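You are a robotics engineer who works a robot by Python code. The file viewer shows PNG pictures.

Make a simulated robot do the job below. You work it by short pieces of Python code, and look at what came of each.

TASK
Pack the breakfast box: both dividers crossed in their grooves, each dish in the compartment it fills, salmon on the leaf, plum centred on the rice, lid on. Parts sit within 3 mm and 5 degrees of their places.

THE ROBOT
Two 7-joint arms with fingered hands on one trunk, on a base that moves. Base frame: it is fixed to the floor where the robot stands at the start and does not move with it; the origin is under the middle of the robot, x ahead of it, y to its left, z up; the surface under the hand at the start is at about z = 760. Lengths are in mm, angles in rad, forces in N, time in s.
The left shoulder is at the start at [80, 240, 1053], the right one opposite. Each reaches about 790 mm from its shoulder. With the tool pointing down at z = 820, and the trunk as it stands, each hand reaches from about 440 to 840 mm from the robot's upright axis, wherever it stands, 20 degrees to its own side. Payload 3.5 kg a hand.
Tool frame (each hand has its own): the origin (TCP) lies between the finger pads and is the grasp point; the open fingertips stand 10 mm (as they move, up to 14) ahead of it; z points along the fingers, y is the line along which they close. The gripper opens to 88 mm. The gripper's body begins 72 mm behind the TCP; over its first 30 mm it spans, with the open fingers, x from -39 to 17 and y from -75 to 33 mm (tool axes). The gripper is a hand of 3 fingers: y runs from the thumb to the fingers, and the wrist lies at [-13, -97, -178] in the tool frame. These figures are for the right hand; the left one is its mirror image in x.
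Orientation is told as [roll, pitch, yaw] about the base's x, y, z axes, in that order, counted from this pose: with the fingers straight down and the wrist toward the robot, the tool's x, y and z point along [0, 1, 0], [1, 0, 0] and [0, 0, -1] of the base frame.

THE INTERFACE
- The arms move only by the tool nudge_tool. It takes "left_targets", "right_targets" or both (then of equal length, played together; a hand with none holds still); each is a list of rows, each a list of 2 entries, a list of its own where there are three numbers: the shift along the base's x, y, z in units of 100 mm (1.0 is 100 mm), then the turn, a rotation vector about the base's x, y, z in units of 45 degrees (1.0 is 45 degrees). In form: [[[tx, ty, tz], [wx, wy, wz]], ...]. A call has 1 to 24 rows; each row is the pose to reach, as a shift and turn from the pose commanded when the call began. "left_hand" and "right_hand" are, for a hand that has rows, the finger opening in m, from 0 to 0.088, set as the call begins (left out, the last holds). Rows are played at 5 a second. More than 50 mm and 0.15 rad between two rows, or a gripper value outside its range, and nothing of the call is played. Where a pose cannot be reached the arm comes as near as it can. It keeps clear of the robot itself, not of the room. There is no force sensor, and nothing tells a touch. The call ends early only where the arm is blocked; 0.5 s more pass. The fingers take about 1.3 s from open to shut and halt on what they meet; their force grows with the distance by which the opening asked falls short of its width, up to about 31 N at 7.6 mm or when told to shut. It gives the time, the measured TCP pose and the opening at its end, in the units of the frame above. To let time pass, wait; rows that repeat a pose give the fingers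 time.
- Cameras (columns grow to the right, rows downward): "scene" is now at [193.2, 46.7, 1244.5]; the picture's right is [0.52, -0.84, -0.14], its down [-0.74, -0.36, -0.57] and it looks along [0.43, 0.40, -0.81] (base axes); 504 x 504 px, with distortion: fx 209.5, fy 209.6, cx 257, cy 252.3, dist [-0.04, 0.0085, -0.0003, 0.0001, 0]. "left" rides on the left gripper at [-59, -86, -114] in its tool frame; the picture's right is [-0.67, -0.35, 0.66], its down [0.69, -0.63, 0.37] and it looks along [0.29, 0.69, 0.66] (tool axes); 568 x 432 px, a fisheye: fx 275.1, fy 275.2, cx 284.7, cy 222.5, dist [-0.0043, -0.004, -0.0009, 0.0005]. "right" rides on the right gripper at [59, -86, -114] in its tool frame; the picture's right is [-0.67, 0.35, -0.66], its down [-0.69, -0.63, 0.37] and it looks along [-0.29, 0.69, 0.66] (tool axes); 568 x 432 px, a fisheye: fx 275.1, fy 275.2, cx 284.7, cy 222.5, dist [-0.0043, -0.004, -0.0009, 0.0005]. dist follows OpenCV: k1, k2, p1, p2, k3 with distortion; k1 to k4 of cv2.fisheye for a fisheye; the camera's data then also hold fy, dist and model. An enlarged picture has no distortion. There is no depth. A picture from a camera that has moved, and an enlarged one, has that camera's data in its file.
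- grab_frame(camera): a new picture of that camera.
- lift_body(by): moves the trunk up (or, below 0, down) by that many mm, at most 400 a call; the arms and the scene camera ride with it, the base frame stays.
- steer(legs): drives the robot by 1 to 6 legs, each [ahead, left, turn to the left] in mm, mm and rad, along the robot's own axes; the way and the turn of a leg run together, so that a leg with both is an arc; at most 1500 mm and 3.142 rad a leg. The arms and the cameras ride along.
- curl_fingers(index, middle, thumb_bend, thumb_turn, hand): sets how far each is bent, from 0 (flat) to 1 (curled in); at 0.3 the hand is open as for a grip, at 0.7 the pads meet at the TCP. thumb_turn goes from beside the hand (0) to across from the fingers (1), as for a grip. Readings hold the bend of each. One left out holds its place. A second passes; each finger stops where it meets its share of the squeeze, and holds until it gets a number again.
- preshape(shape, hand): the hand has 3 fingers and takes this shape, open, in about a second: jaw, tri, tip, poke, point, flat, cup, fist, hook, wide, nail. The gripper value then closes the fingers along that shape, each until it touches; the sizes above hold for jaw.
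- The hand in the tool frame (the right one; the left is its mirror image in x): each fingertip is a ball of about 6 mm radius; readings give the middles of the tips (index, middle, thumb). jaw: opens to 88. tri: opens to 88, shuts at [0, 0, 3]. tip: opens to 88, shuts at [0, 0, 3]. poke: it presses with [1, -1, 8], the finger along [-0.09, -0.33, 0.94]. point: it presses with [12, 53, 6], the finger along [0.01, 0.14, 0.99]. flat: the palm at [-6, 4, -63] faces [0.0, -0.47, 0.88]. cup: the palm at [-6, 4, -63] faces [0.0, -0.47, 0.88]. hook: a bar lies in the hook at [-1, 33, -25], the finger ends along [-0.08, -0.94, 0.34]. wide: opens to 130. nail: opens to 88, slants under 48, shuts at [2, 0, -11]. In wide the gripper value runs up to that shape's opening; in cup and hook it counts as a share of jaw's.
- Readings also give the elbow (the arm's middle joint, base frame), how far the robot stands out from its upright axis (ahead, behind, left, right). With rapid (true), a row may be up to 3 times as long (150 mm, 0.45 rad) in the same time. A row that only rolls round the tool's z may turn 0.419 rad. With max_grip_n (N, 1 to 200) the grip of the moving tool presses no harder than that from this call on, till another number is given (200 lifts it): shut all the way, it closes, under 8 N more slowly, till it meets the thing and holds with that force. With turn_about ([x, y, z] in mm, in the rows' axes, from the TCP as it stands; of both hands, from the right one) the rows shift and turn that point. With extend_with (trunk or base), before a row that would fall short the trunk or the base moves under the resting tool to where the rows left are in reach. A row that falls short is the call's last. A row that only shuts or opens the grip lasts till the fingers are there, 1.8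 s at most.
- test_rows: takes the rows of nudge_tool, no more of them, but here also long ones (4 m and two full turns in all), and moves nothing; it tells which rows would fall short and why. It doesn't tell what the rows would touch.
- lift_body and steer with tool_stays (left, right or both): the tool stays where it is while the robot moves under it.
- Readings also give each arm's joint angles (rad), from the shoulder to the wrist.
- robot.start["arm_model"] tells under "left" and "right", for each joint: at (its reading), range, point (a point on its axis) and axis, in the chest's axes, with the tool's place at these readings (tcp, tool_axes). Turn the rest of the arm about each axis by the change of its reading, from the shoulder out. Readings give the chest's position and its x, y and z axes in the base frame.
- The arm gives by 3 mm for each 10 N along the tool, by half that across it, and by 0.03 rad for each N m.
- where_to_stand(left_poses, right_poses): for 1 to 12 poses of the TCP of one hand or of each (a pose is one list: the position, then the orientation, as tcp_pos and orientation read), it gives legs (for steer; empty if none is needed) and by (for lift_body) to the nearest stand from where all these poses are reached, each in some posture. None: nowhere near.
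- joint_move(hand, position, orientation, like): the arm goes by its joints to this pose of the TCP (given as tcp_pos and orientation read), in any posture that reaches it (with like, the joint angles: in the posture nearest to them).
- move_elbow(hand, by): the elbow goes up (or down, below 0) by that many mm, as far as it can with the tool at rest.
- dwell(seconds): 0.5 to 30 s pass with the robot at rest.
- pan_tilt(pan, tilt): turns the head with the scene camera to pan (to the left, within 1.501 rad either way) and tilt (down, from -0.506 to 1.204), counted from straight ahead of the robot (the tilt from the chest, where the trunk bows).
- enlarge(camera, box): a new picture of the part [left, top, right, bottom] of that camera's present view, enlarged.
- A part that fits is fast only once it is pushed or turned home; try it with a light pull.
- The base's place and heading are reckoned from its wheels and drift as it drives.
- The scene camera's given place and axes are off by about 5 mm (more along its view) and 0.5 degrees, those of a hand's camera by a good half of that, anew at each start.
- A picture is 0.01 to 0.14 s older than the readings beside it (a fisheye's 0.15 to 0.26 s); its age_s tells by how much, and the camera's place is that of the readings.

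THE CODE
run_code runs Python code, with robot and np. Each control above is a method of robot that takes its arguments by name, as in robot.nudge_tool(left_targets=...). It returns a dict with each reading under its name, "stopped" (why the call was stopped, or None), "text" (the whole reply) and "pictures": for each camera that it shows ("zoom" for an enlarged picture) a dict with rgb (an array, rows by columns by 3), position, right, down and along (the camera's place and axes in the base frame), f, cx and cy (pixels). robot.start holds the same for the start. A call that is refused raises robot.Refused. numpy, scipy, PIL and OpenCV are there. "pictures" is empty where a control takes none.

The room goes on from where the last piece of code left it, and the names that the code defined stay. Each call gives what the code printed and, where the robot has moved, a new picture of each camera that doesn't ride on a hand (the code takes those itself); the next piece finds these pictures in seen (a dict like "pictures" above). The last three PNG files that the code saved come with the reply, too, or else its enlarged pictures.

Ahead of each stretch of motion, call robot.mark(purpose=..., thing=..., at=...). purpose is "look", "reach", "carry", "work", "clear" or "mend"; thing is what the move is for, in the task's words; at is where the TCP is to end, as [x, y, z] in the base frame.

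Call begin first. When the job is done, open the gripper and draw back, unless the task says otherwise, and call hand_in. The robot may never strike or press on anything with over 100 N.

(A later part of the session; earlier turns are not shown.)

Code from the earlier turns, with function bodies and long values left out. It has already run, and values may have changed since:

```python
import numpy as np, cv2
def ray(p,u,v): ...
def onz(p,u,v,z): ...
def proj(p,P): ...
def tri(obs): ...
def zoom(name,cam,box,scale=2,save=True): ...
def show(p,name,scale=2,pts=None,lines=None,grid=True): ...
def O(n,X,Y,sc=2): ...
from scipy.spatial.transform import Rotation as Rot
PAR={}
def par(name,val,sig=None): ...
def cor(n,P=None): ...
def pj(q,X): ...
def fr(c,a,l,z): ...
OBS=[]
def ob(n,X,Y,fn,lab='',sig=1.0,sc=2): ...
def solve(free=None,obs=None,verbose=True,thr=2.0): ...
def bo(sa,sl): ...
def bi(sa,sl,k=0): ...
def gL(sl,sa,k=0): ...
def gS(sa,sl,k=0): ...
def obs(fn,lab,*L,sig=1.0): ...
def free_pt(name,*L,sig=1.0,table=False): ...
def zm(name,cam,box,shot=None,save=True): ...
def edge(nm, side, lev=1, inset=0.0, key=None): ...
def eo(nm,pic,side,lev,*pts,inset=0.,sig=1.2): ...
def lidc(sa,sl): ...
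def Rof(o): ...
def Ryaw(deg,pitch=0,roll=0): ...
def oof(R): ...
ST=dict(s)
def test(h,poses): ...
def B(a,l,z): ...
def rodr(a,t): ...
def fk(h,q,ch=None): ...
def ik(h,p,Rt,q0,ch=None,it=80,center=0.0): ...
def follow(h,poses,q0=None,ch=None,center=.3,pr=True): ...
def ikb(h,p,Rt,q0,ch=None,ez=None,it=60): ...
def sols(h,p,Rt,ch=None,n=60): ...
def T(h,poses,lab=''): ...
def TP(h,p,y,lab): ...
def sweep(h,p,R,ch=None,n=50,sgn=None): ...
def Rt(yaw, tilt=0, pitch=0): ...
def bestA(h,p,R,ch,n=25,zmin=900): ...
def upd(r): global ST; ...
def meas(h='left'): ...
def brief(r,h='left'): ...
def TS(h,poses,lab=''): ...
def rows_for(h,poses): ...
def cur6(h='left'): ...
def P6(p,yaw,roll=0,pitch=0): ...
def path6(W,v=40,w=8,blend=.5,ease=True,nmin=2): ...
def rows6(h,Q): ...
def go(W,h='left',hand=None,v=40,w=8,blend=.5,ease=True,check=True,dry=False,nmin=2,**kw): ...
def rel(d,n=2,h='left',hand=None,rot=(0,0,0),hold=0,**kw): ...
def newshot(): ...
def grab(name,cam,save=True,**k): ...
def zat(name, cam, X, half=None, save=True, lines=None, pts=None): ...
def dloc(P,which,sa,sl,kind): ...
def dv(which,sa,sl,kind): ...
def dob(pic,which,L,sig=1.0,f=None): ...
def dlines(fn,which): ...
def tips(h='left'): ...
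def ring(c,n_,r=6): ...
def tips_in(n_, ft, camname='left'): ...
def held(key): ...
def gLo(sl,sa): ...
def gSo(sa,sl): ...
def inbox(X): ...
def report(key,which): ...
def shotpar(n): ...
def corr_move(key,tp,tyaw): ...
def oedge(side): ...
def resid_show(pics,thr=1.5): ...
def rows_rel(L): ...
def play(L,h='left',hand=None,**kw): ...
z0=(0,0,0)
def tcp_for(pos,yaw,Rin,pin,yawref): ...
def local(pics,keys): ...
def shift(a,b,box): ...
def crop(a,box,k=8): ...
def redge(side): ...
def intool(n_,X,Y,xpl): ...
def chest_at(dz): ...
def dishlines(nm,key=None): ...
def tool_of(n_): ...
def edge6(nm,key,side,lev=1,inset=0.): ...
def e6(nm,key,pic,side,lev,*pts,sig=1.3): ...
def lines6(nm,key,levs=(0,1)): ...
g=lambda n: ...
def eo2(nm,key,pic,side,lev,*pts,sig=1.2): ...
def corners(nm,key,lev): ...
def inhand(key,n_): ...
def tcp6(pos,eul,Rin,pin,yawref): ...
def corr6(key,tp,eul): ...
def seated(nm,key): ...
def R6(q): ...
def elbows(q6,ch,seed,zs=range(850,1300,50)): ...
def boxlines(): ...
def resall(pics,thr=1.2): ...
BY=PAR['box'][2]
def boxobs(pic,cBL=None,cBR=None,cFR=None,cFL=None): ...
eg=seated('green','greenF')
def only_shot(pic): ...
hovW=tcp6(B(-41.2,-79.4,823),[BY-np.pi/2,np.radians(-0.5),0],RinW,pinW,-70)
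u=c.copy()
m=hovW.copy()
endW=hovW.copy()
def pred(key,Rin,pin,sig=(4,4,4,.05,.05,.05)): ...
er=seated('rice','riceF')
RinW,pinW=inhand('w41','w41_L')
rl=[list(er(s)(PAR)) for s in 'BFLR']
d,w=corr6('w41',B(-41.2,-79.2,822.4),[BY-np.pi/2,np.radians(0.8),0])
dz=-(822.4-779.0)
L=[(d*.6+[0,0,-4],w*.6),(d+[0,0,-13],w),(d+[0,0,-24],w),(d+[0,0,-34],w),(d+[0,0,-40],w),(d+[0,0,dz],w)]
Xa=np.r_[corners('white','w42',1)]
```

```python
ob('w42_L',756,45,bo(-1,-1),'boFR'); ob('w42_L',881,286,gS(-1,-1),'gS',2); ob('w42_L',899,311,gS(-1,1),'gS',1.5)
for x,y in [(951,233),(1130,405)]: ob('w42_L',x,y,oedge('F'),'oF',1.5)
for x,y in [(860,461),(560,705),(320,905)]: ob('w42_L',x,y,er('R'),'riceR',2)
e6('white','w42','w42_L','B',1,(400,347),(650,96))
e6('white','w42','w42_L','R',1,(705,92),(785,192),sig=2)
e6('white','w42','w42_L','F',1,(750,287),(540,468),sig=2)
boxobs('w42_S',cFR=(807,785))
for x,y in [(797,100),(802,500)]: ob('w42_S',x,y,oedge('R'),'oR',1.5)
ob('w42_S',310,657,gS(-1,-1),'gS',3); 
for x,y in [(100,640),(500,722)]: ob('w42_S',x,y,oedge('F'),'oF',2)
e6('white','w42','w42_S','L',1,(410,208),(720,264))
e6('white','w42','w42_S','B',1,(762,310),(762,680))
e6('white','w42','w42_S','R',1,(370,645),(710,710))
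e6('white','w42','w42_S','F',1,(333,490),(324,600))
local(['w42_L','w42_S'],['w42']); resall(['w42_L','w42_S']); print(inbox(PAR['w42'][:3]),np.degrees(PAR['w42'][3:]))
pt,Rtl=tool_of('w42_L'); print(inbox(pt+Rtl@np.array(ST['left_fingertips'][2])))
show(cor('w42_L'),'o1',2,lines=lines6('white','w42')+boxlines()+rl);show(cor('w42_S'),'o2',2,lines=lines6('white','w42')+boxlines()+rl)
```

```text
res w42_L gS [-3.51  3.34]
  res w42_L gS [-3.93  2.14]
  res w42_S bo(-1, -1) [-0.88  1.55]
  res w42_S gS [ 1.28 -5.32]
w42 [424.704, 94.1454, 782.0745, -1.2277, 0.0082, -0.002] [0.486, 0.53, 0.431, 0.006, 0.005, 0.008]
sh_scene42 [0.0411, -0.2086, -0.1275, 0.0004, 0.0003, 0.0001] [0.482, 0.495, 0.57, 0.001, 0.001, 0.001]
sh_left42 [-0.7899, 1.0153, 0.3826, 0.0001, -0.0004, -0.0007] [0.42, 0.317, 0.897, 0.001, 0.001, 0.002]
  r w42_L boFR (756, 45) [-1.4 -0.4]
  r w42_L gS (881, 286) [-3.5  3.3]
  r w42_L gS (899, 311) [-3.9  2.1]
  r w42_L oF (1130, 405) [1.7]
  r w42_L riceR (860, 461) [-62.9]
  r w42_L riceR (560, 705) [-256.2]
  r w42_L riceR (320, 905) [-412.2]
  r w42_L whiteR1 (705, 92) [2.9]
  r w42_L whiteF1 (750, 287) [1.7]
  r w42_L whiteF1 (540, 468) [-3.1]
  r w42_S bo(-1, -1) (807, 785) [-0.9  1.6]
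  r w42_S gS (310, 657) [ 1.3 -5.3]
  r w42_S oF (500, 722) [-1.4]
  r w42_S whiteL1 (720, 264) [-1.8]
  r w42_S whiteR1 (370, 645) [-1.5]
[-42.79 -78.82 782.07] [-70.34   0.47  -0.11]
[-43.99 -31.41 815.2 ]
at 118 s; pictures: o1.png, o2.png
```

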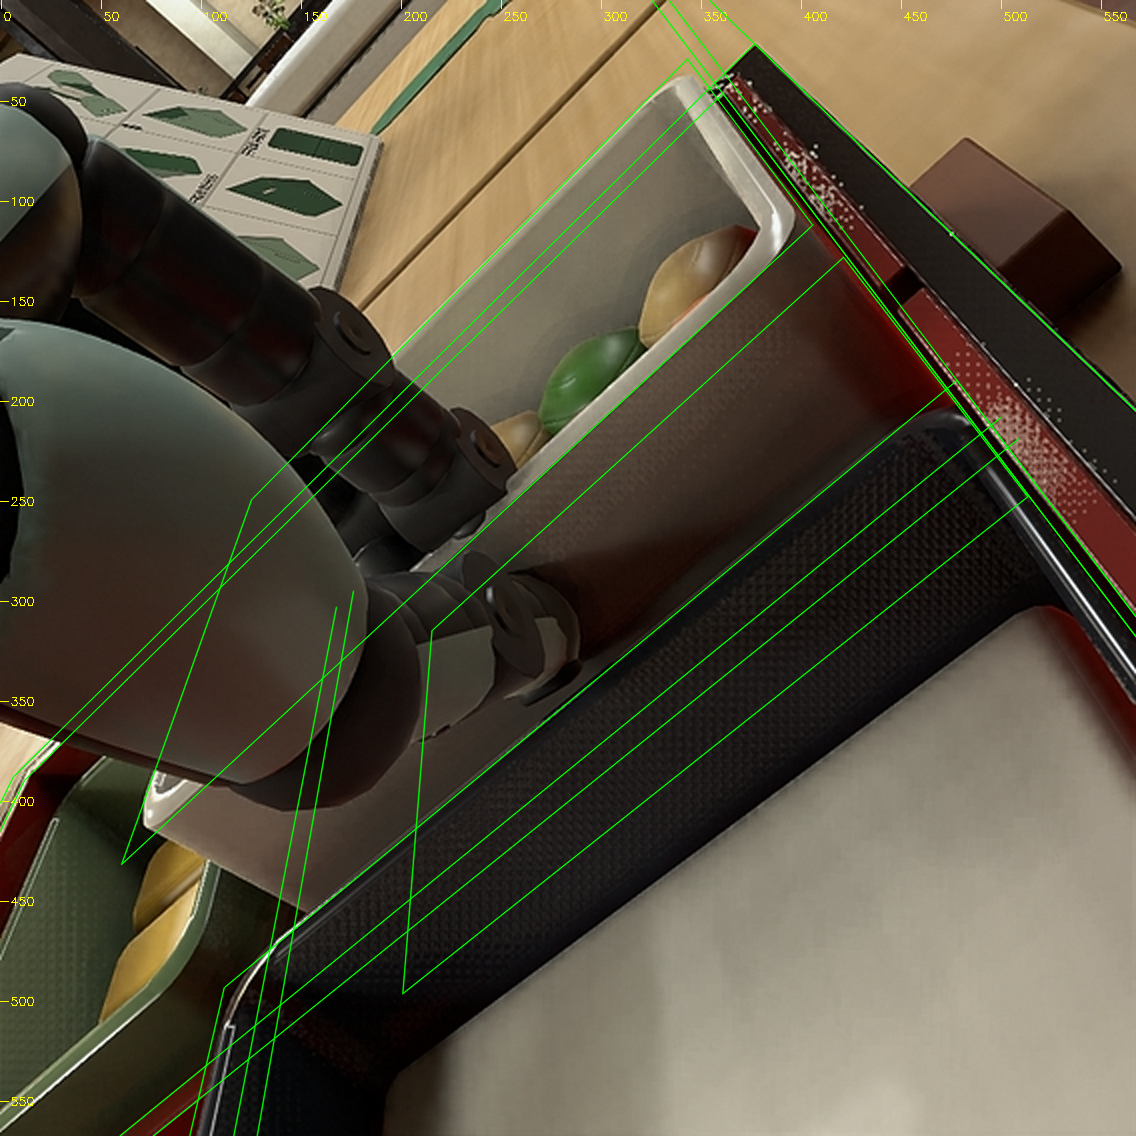

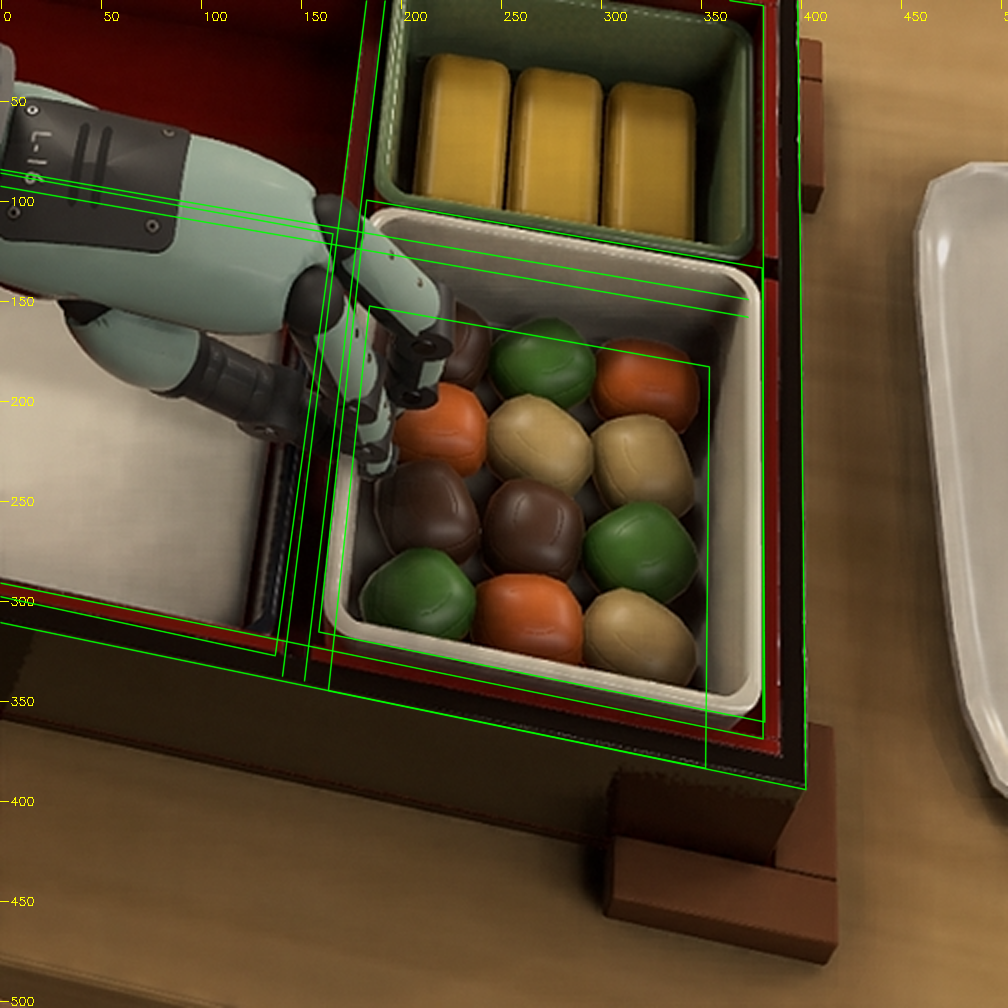

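```python
OBS[:]=[o for o in OBS if not (o[0]=='w42_L' and o[5]=='riceR') and not (o[0]=='w42_S' and o[5]=='gS')]
sdR=min('BFLR',key=lambda s:inbox(np.mean(er(s)(PAR),0))[1]); sdB=max('BFLR',key=lambda s:inbox(np.mean(er(s)(PAR),0))[0]); print(sdR,sdB,[inbox(x) for x in er(sdR)(PAR)],[inbox(x) for x in er(sdB)(PAR)])
for x,y in [(860,461),(560,705),(320,905)]: ob('w42_L',x,y,er(sdR),'riceRight',2)
local(['w42_L','w42_S'],['w42']); resall(['w42_L','w42_S']); print(inbox(PAR['w42'][:3]),np.degrees(PAR['w42'][3:]))
pt,Rtl=tool_of('w42_L'); print(inbox(pt+Rtl@np.array(ST['left_fingertips'][2])))
```

```text
B L [array([ 12.34, -24.44, 806.48]), array([-98.01, -23.42, 806.48])] [array([ 12.34, -24.44, 806.48]), array([ 13.74, 126.52, 806.48])]
  res w42_L gS [-2.17  2.3 ]
  res w42_L gS [-2.55  1.01]
  res w42_S bo(-1, -1) [-0.89  1.57]
w42 [424.7897, 94.1149, 782.1149, -1.2289, 0.0074, -0.0033] [0.499, 0.538, 0.406, 0.006, 0.005, 0.008]
sh_scene42 [0.0323, -0.2185, -0.1536, 0.0004, 0.0003, 0.0001] [0.484, 0.497, 0.573, 0.001, 0.001, 0.001]
sh_left42 [-1.2462, 1.2227, -0.0923, -0.0, -0.0002, -0.0006] [0.412, 0.252, 0.812, 0.001, 0.001, 0.001]
  r w42_L gS (881, 286) [-2.2  2.3]
  r w42_L gS (899, 311) [-2.5  1. ]
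  r w42_L whiteR1 (705, 92) [3.6]
  r w42_L whiteR1 (785, 192) [1.7]
  r w42_L whiteF1 (750, 287) [1.7]
  r w42_L whiteF1 (540, 468) [-3.3]
  r w42_S bo(-1, -1) (807, 785) [-0.9  1.6]
  r w42_S oF (500, 722) [-1.4]
  r w42_S whiteL1 (720, 264) [-1.9]
  r w42_S whiteR1 (370, 645) [-1.9]
  r w42_L riceRight (560, 705) [-1.3]
[-42.72 -78.87 782.11] [-70.41   0.42  -0.19]
[-43.7  -30.86 815.48]
at 118 s; pictures: none, as the robot has not moved
```

```python
da=B(1.3,-0.2,0)-B(0,0,0)
r=play([(da+[0,0,-2.6],z0)])
p0=meas()[0]
robot.mark(purpose='clear',thing='white dish',at=(p0+[0,0,34]).round().tolist())
r=play([([0,0,0.5],z0),([0,0,2.5],z0),([0,0,7],z0),([0,0,18],z0),([0,0,34],z0)],hand=11); newshot()
zat('w43_L','left',np.r_[Xa,[B(-107,-137,815),B(-107,-28,815),B(18,-28,796)]])
zm('w43_S','scene',[268,285,345,362],save=False); show(cor('w43_S'),'w43_S',2)
```

```text
t 118.6 stopped None pos [410.4, 137.3, 815.2] ori [ -0.52 -30.37 -68.87] open 0.0 q [0.265, 0.803, -0.611, 1.684, -1.407, 0.733, 1.618] elb [116.7, 438.1, 992.4] chest [-6.2, -1.5, 1209.1] base [1.5, -4.9, -0.001]
t 120.9 stopped None pos [410.9, 133.2, 846.5] ori [ -0.4  -30.83 -68.81] open 12.8 q [0.284, 0.862, -0.606, 1.784, -1.431, 0.703, 1.744] elb [121.8, 454.9, 1008.7] chest [-2.9, -1.5, 1208.9] base [1.5, -4.9, -0.001]
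at 121 s; pictures: scene, w43_L.png, w43_S.png
```

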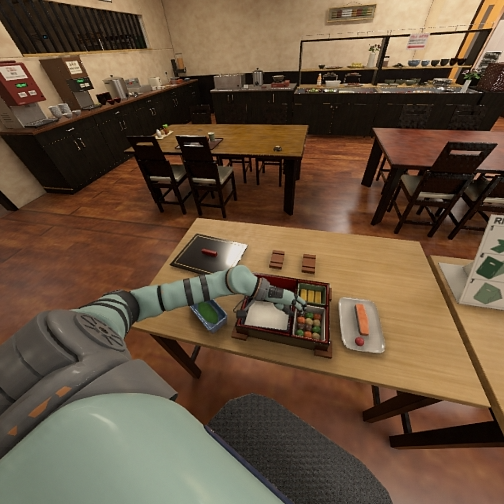

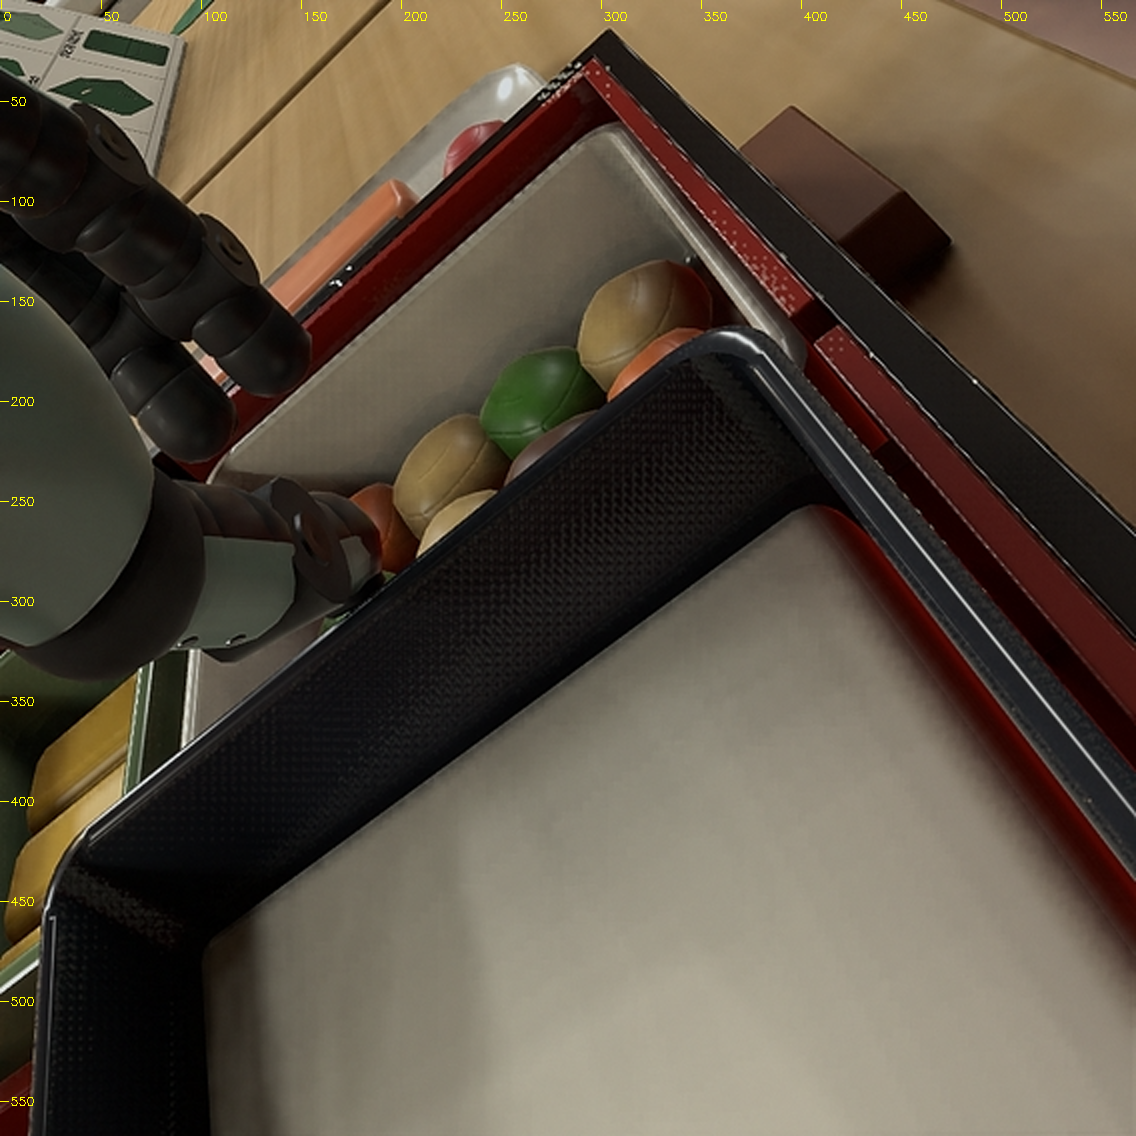

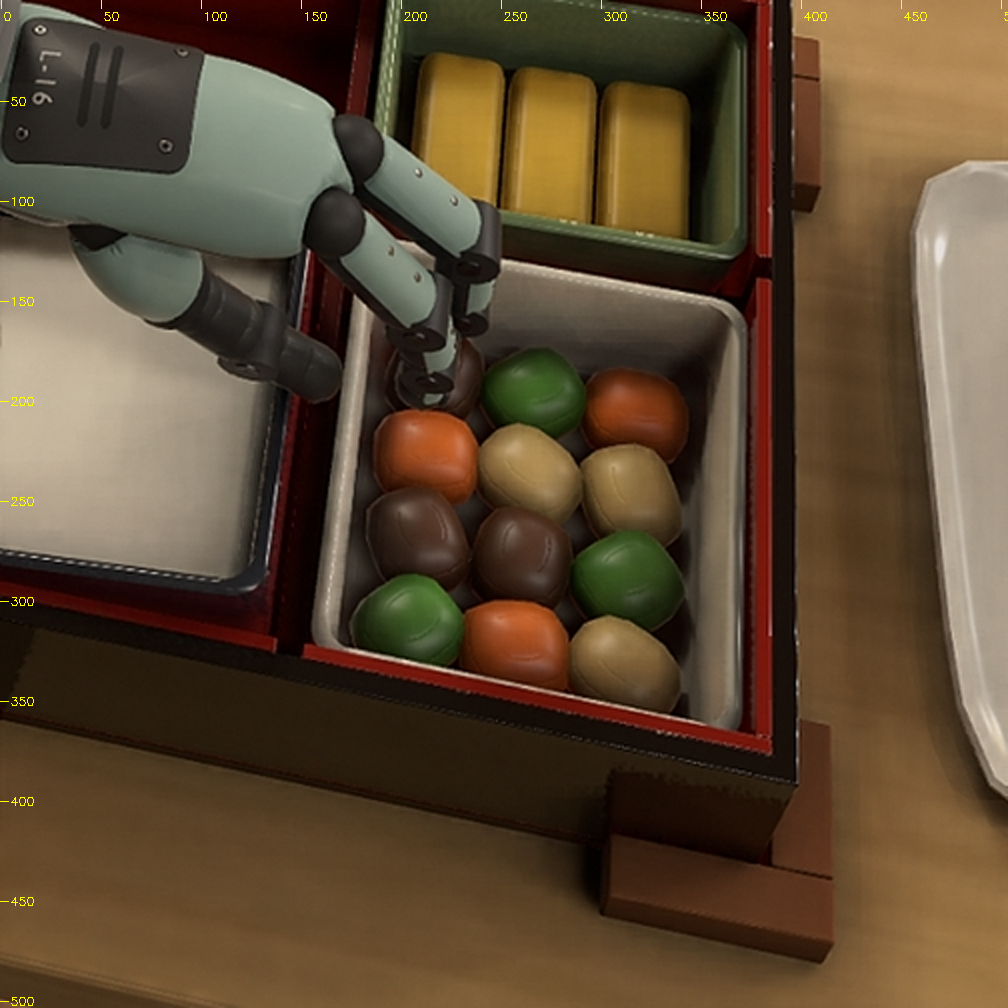

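```python
print(ST['left_fingertips'],ST['left_bend'])
zm('x43_T','left',[270,225,345,300],save=False); show(cor('x43_T'),'x43_T',2)
zm('x43_S','scene',[228,262,340,374],save=False); show(cor('x43_S'),'x43_S',2,lines=rl)
grab('x43_L','left')
```

```text
[[-4.9, 11.3, 3.2], [8.8, 11.7, 3.3], [0.4, -15.6, 3.0]] [0.65, 0.65, 0.64, 1.0]
at 121 s; pictures: x43_T.png, x43_S.png, x43_L.png
```

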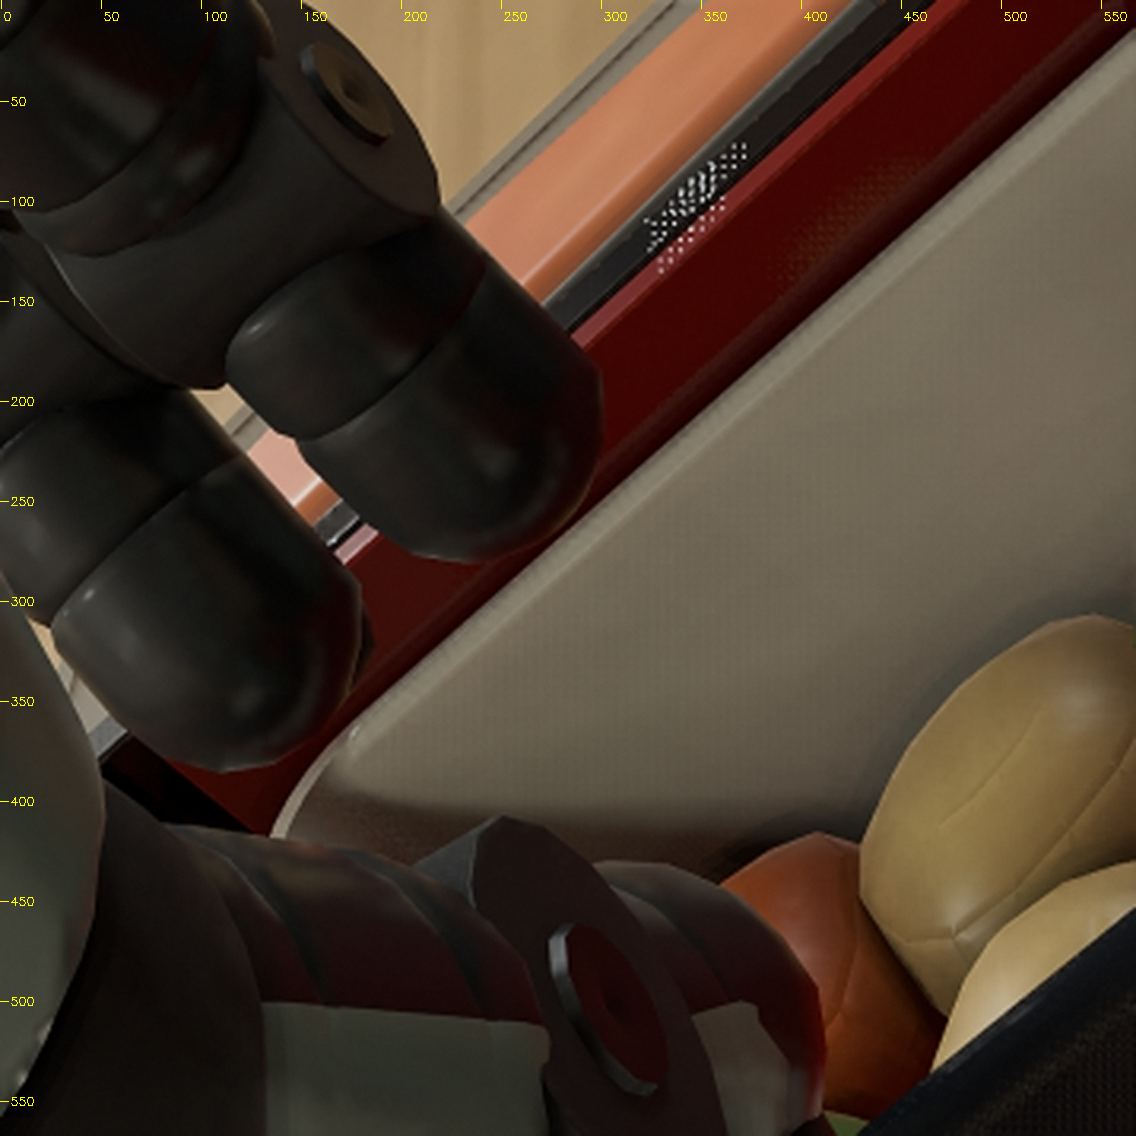

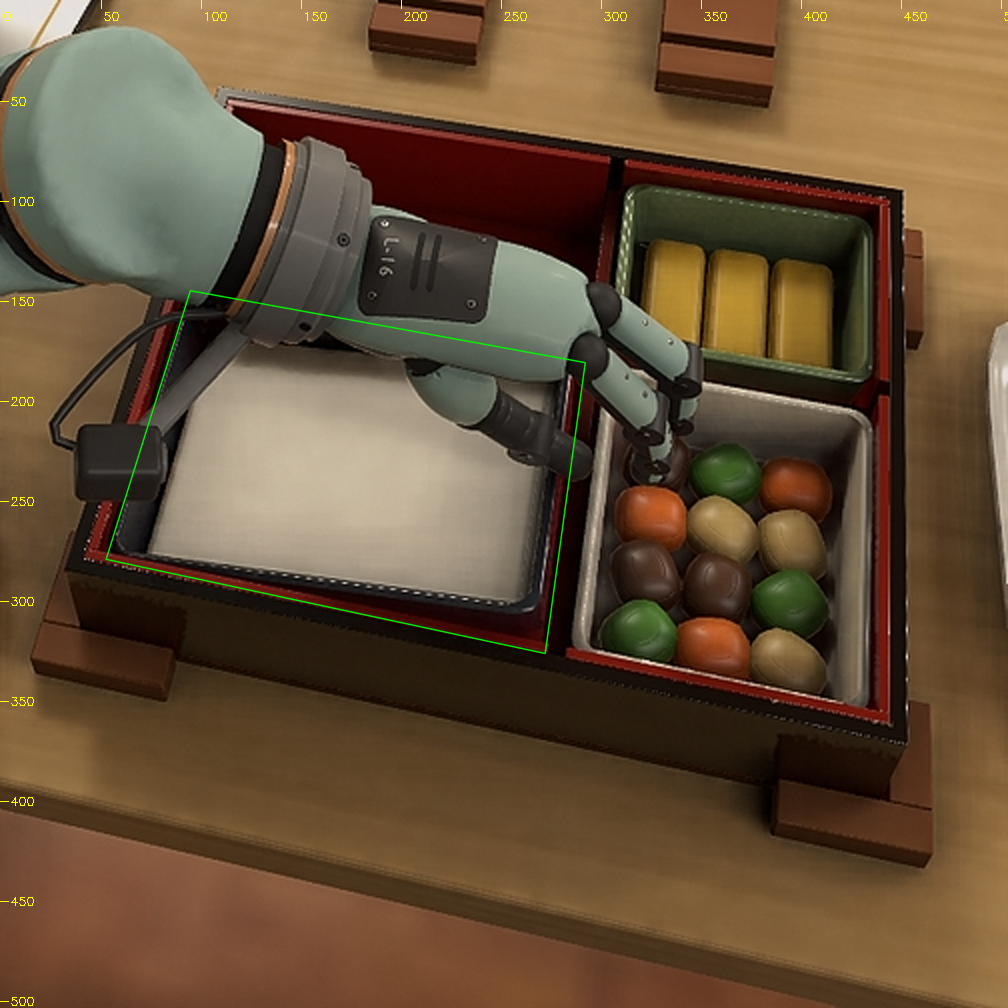

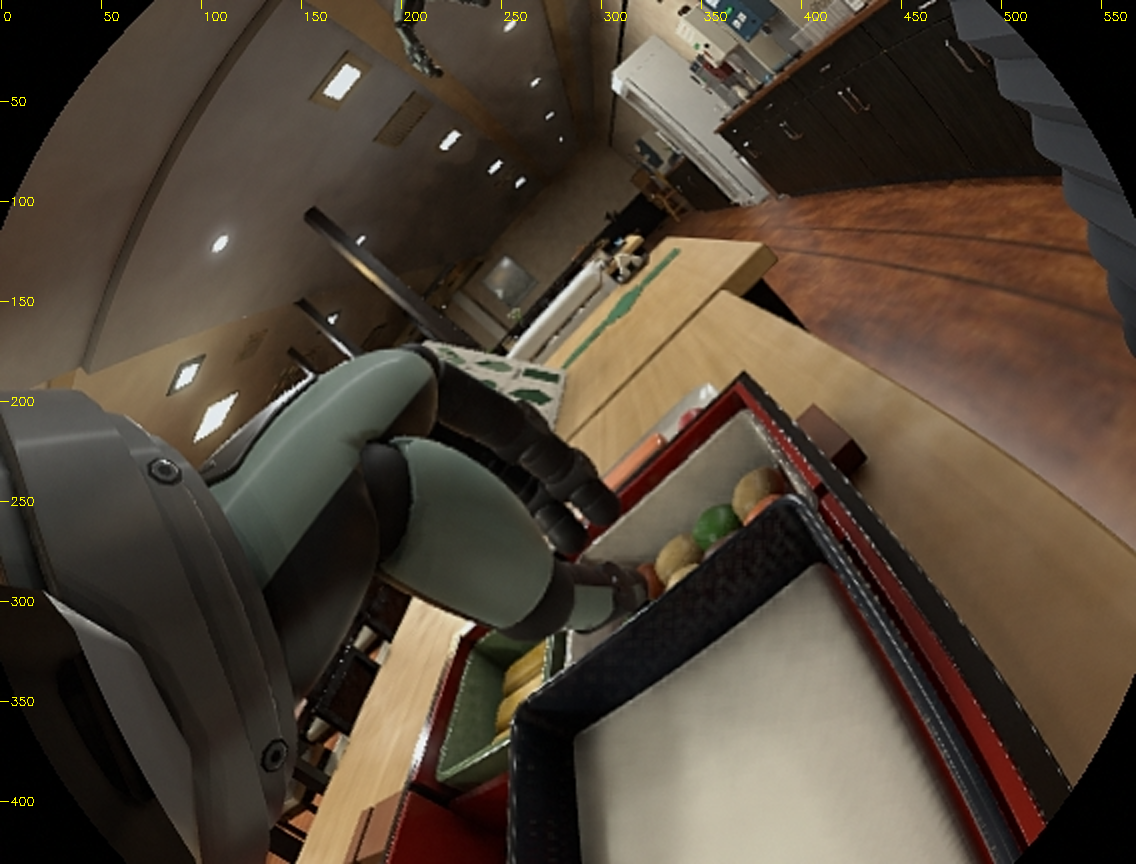

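```python
cr=PAR['riceF']; par('r43',[cr[0],cr[1],776,cr[2],-.15,0],[8,8,15,.05,.2,.1]); print(cr,sdR,sdB)
ob('w43_L',609,30,bo(-1,-1),'boFR'); ob('w43_L',797,314,gS(-1,-1),'gS',2.5); ob('w43_L',815,343,gS(-1,1),'gS',2.5)
for x,y in [(975,381),(1130,534)]: ob('w43_L',x,y,oedge('F'),'oF',1.5)
boxobs('x43_S',(219,88),(904,190),(907,742),(66,567))
e6('rice','r43','w43_L','B',1,(680,345),(400,572),(100,817))
e6('rice','r43','w43_L','L',1,(43,920),(31,1120))
e6('rice','r43','w43_L','R',1,(820,400),(1130,780),sig=3)
e6('rice','r43','x43_S','R',1,(200,567),(500,612))
e6('rice','r43','x43_S','B',1,(551,510),(541,590),sig=2)
local(['w43_L','x43_S'],['r43']); resall(['w43_L','x43_S']); print(np.degrees(PAR['r43'][3:]))
print([inbox(x).round(1) for x in corners('rice','r43',1)]); print([inbox(x).round(1) for x in corners('rice','r43',0)])
pt,Rtl=tool_of('w43_L'); print('thumb',inbox(pt+Rtl@np.array(ST['left_fingertips'][2])),pt,meas()[0])
zm('x43_T','left',[275,265,345,335],save=False); show(cor('x43_T'),'x43_T',2)
show(cor('x43_S'),'o2',2,lines=lines6('rice','r43'))
```

```text
[382.09 217.35  -1.24] B L
  res w43_L gS [-3.72  2.56]
  res w43_L gS [-1.34  1.51]
r43 [383.6298, 215.0781, 775.7201, -1.2357, -0.1332, -0.0093] [0.639, 0.86, 1.104, 0.008, 0.018, 0.006]
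sh_left43 [1.5916, 2.9332, -0.2667, -0.0012, 0.0006, 0.0004] [0.488, 0.355, 0.831, 0.002, 0.001, 0.002]
sh_scene43 [0.2733, 0.1384, -0.2776, -0.0002, 0.0005, -0.0002] [0.496, 0.486, 0.565, 0.001, 0.001, 0.001]
  r w43_L gS (797, 314) [-3.7  2.6]
  r w43_L gS (815, 343) [-1.3  1.5]
  r w43_L oF (1130, 534) [-1.3]
[-70.8   -7.63  -0.53]
[array([ 13.9, -20.5, 827.3]), array([-96.4, -20.1, 828.3]), array([ 14.4, 129.1, 807.2]), array([-96. , 129.6, 808.2])]
[array([  7.5, -20.1, 785. ]), array([-90.7, -19.6, 785.9]), array([  7.9, 117.6, 766.5]), array([-90.3, 118. , 767.4])]
thumb [-42.59 -23.37 835.85] [410.44 135.31 846.4 ] [410.9 133.2 846.5]
at 121 s; pictures: x43_T.png, o2.png
```

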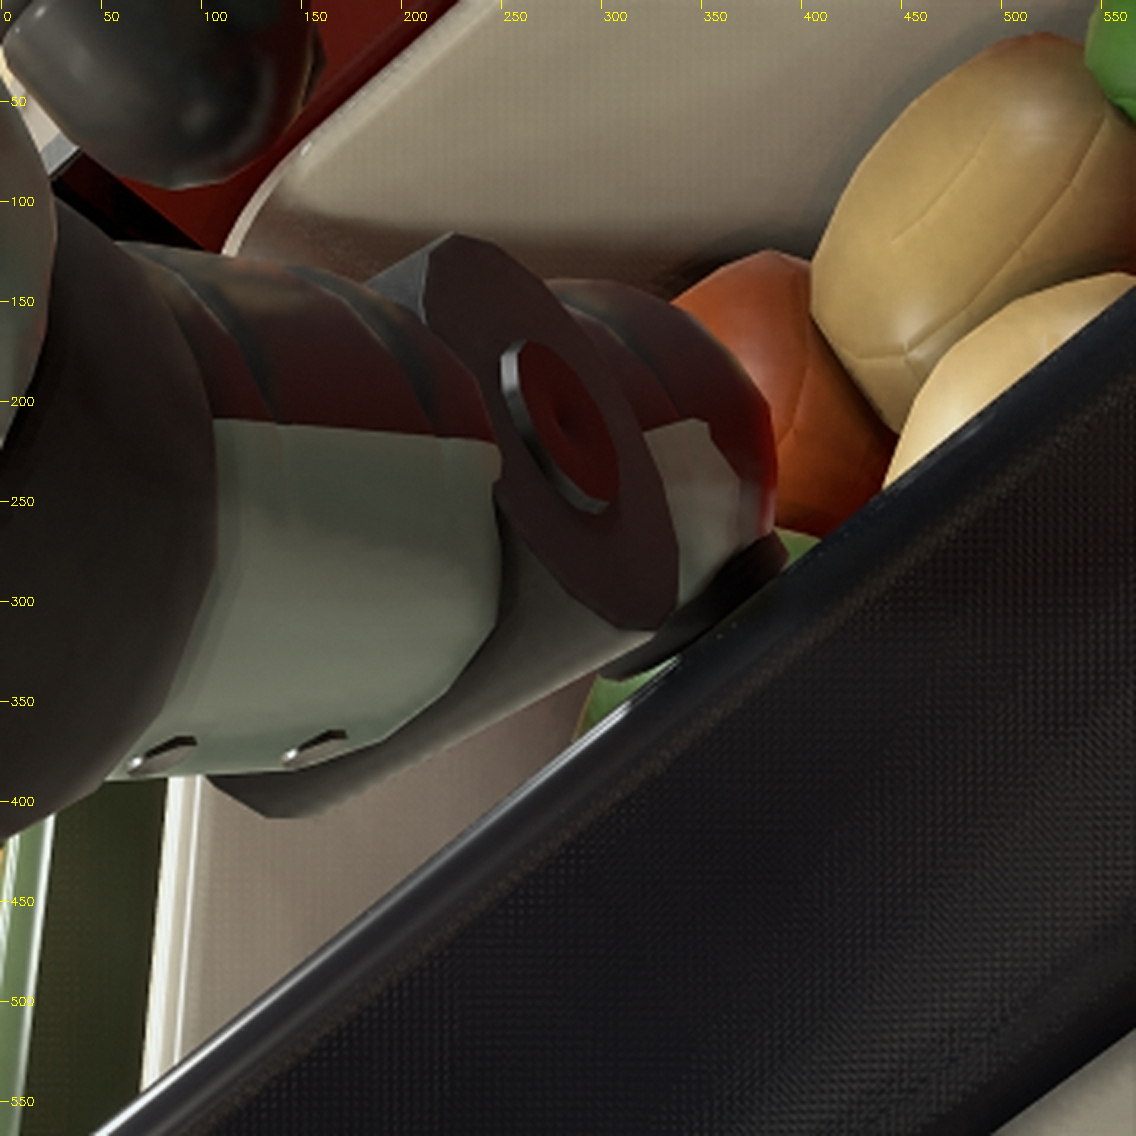

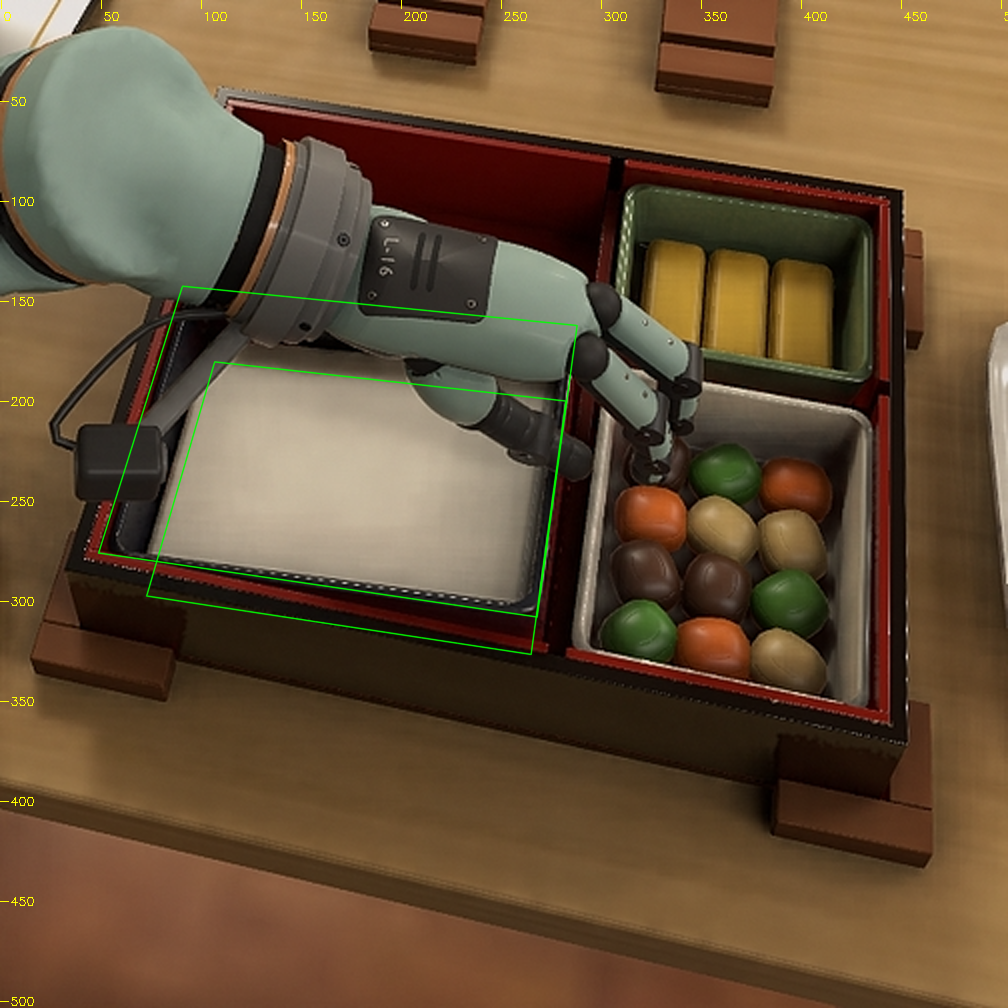

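```python
dl=B(0,1,0)-B(0,0,0); da1=B(1,0,0)-B(0,0,0); ez=np.array([0,0,1.])
p0=meas()[0]
robot.mark(purpose='mend',thing='rice dish',at=(p0-3*dl-19*ez).round().tolist())
r=play([(-0.7*dl-5*ez,z0),(-1.5*dl-11*ez,z0),(-2.3*dl-16*ez,z0),(-3*dl-19*ez,z0),(-6*dl-19*ez,z0),(-11*dl-16*ez,z0),(-14*dl-6*ez,z0)]); newshot()
print(ST['left_fingertips'])
zm('x44_S','scene',[228,262,340,374],save=False); show(cor('x44_S'),'x44_S',2,lines=rl)
zat('w44_L','left',np.r_[Xa,[B(-107,-137,815),B(-107,-28,815),B(18,-28,796)]],lines=rl)
```

```text
t 122.7 stopped None pos [414.2, 124.6, 842.0] ori [ -0.46 -30.54 -68.75] open 11.4 q [0.312, 0.838, -0.639, 1.763, -1.456, 0.682, 1.772] elb [125.6, 446.2, 1004.7] chest [-5.1, -0.2, 1209.8] base [1.5, -4.9, -0.001]
[[-4.9, 11.3, 3.2], [8.8, 11.7, 3.3], [-0.9, -12.0, 2.5]]
at 123 s; pictures: scene, x44_S.png, w44_L.png
```

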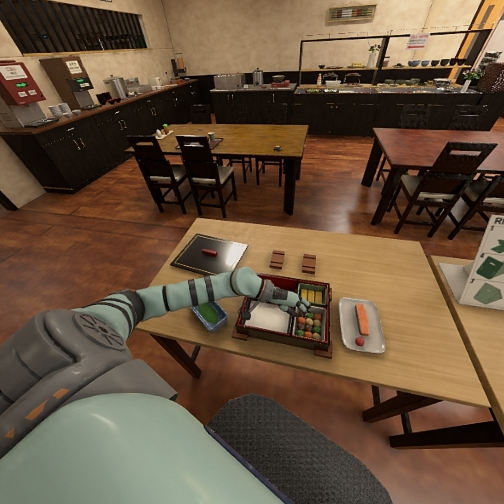

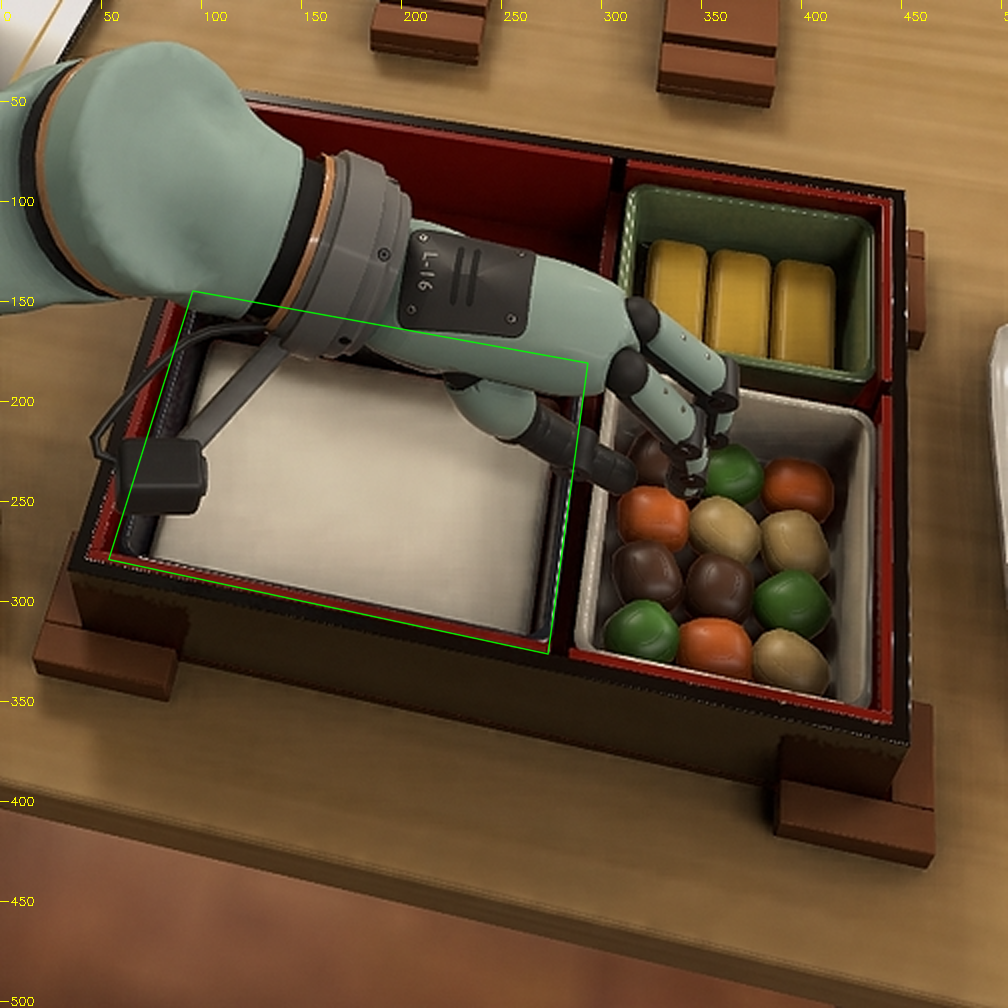

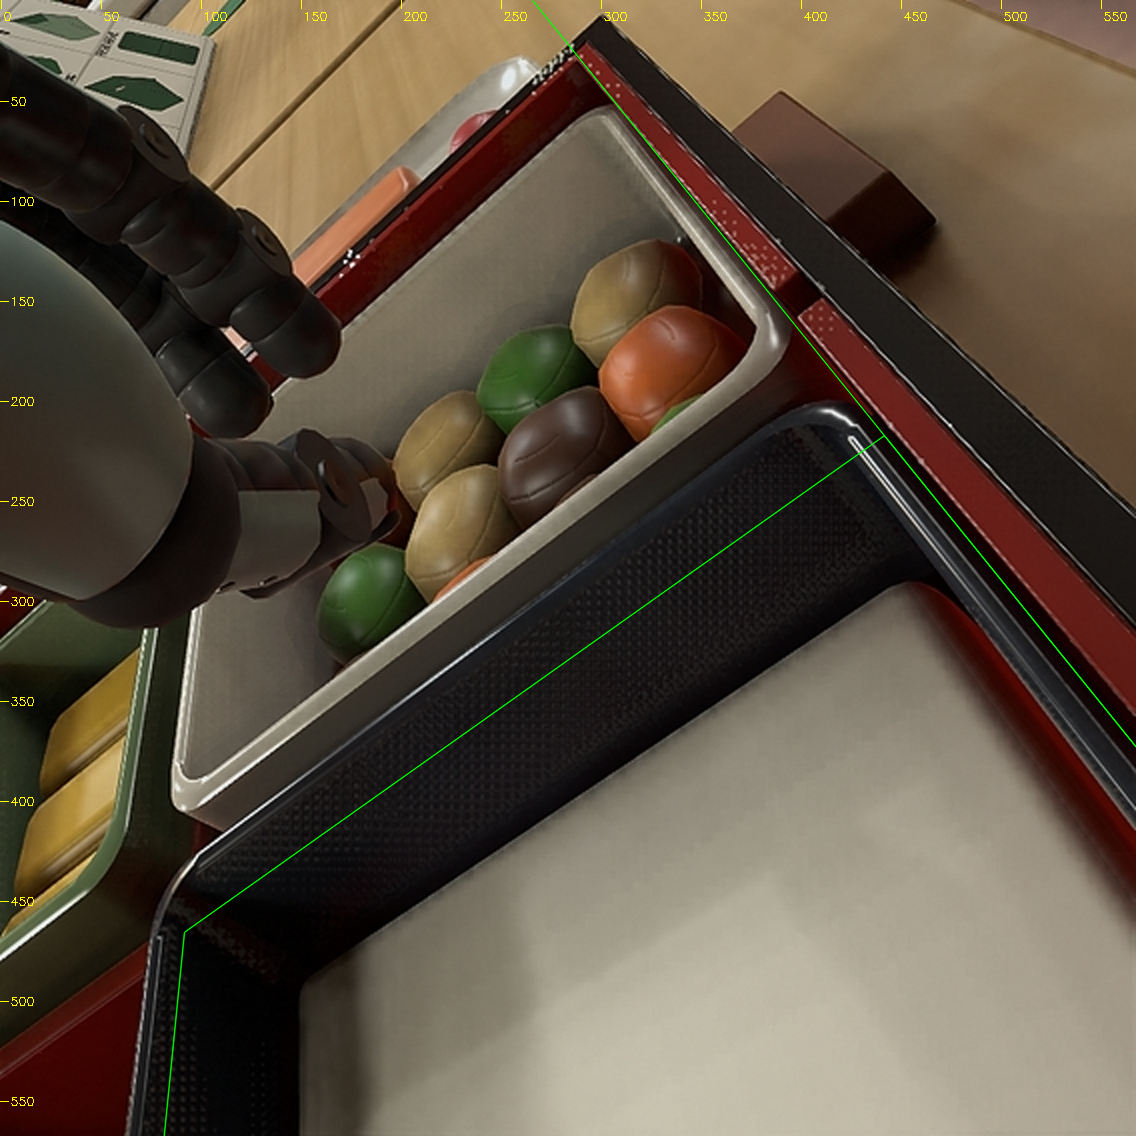

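```python
par('r44',[cr[0],cr[1],766,cr[2],-.03,0],[8,8,15,.05,.2,.1])
ob('w44_L',601,15,bo(-1,-1),'boFR'); ob('w44_L',779,290,gS(-1,-1),'gS',2.5); ob('w44_L',798,317,gS(-1,1),'gS',2.5)
for x,y in [(850,249),(1130,509)]: ob('w44_L',x,y,oedge('F'),'oF',1.5)
boxobs('x44_S',None,(906,190),(909,743),(69,568))
for x,y in [(300,97),(600,142)]: ob('x44_S',x,y,oedge('B'),'oB',1.5)
e6('rice','r44','w44_L','B',1,(770,422),(480,640),(210,843))
e6('rice','r44','w44_L','L',1,(152,940),(129,1120))
e6('rice','r44','w44_L','R',1,(900,460),(1130,757),sig=3)
e6('rice','r44','x44_S','B',1,(570,500),(553,625),sig=2)
par('w44',[*B(-41.2,-79.4,764.1),BY-np.pi/2,0,0],[5,5,5,.05,.05,.05])
e6('white','w44','w44_L','B',1,(350,321),(570,123))
e6('white','w44','w44_L','F',1,(740,396),(230,790),sig=2)
e6('white','w44','w44_L','L',1,(186,630),(173,770))
e6('white','w44','x44_S','L',1,(750,390),(850,405))
e6('white','w44','x44_S','F',1,(590,500),(575,620))
e6('white','w44','x44_S','B',1,(878,440),(873,680),sig=2)
local(['w44_L','x44_S'],['r44','w44']); resall(['w44_L','x44_S']); print(np.degrees(PAR['r44'][3:]),np.degrees(PAR['w44'][3:]),inbox(PAR['r44'][:3]),inbox(PAR['w44'][:3]))
print([inbox(x).round(1) for x in corners('rice','r44',1)]); print([inbox(x).round(1) for x in corners('rice','r44',0)])
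show(cor('w44_L'),'o1',2,lines=lines6('rice','r44',(1,))+lines6('white','w44',(1,))+boxlines()+[list(eg(s)(PAR)) for s in 'BFLR'])
show(cor('x44_S'),'o2',2,lines=lines6('rice','r44',(1,))+lines6('white','w44',(1,)))
```

```text
res w44_L gS [-2.13  1.62]
  res w44_L gS [-0.2  1.6]
r44 [384.0391, 216.474, 764.5366, -1.2505, 0.0001, -0.0147] [0.665, 0.952, 1.616, 0.01, 0.023, 0.008]
w44 [425.0203, 93.3032, 765.3329, -1.2349, -0.0065, -0.001] [0.982, 0.645, 0.595, 0.014, 0.006, 0.012]
sh_scene44 [0.3086, 0.1659, -0.2072, -0.0004, 0.0005, -0.0004] [0.504, 0.491, 0.562, 0.001, 0.001, 0.001]
sh_left44 [2.6149, 5.7882, -0.2008, -0.0005, 0.0012, 0.0004] [0.462, 0.324, 0.723, 0.001, 0.002, 0.001]
  r w44_L gS (779, 290) [-2.1  1.6]
  r w44_L gS (798, 317) [-0.2  1.6]
  r x44_S whiteB1 (878, 440) [-1.7]
[-71.65   0.01  -0.84] [-70.76  -0.37  -0.06] [-40.58  50.08 764.54] [-42.77 -79.72 765.33]
[array([ 13.9, -26.4, 806.1]), array([-96.5, -24.4, 807.7]), array([ 16.5, 124.5, 806.1]), array([-93.8, 126.5, 807.8])]
[array([  7.3, -20.2, 764.3]), array([-90.9, -18.5, 765.7]), array([  9.8, 118.6, 764.3]), array([-88.4, 120.4, 765.8])]
at 123 s; pictures: o1.png, o2.png
```

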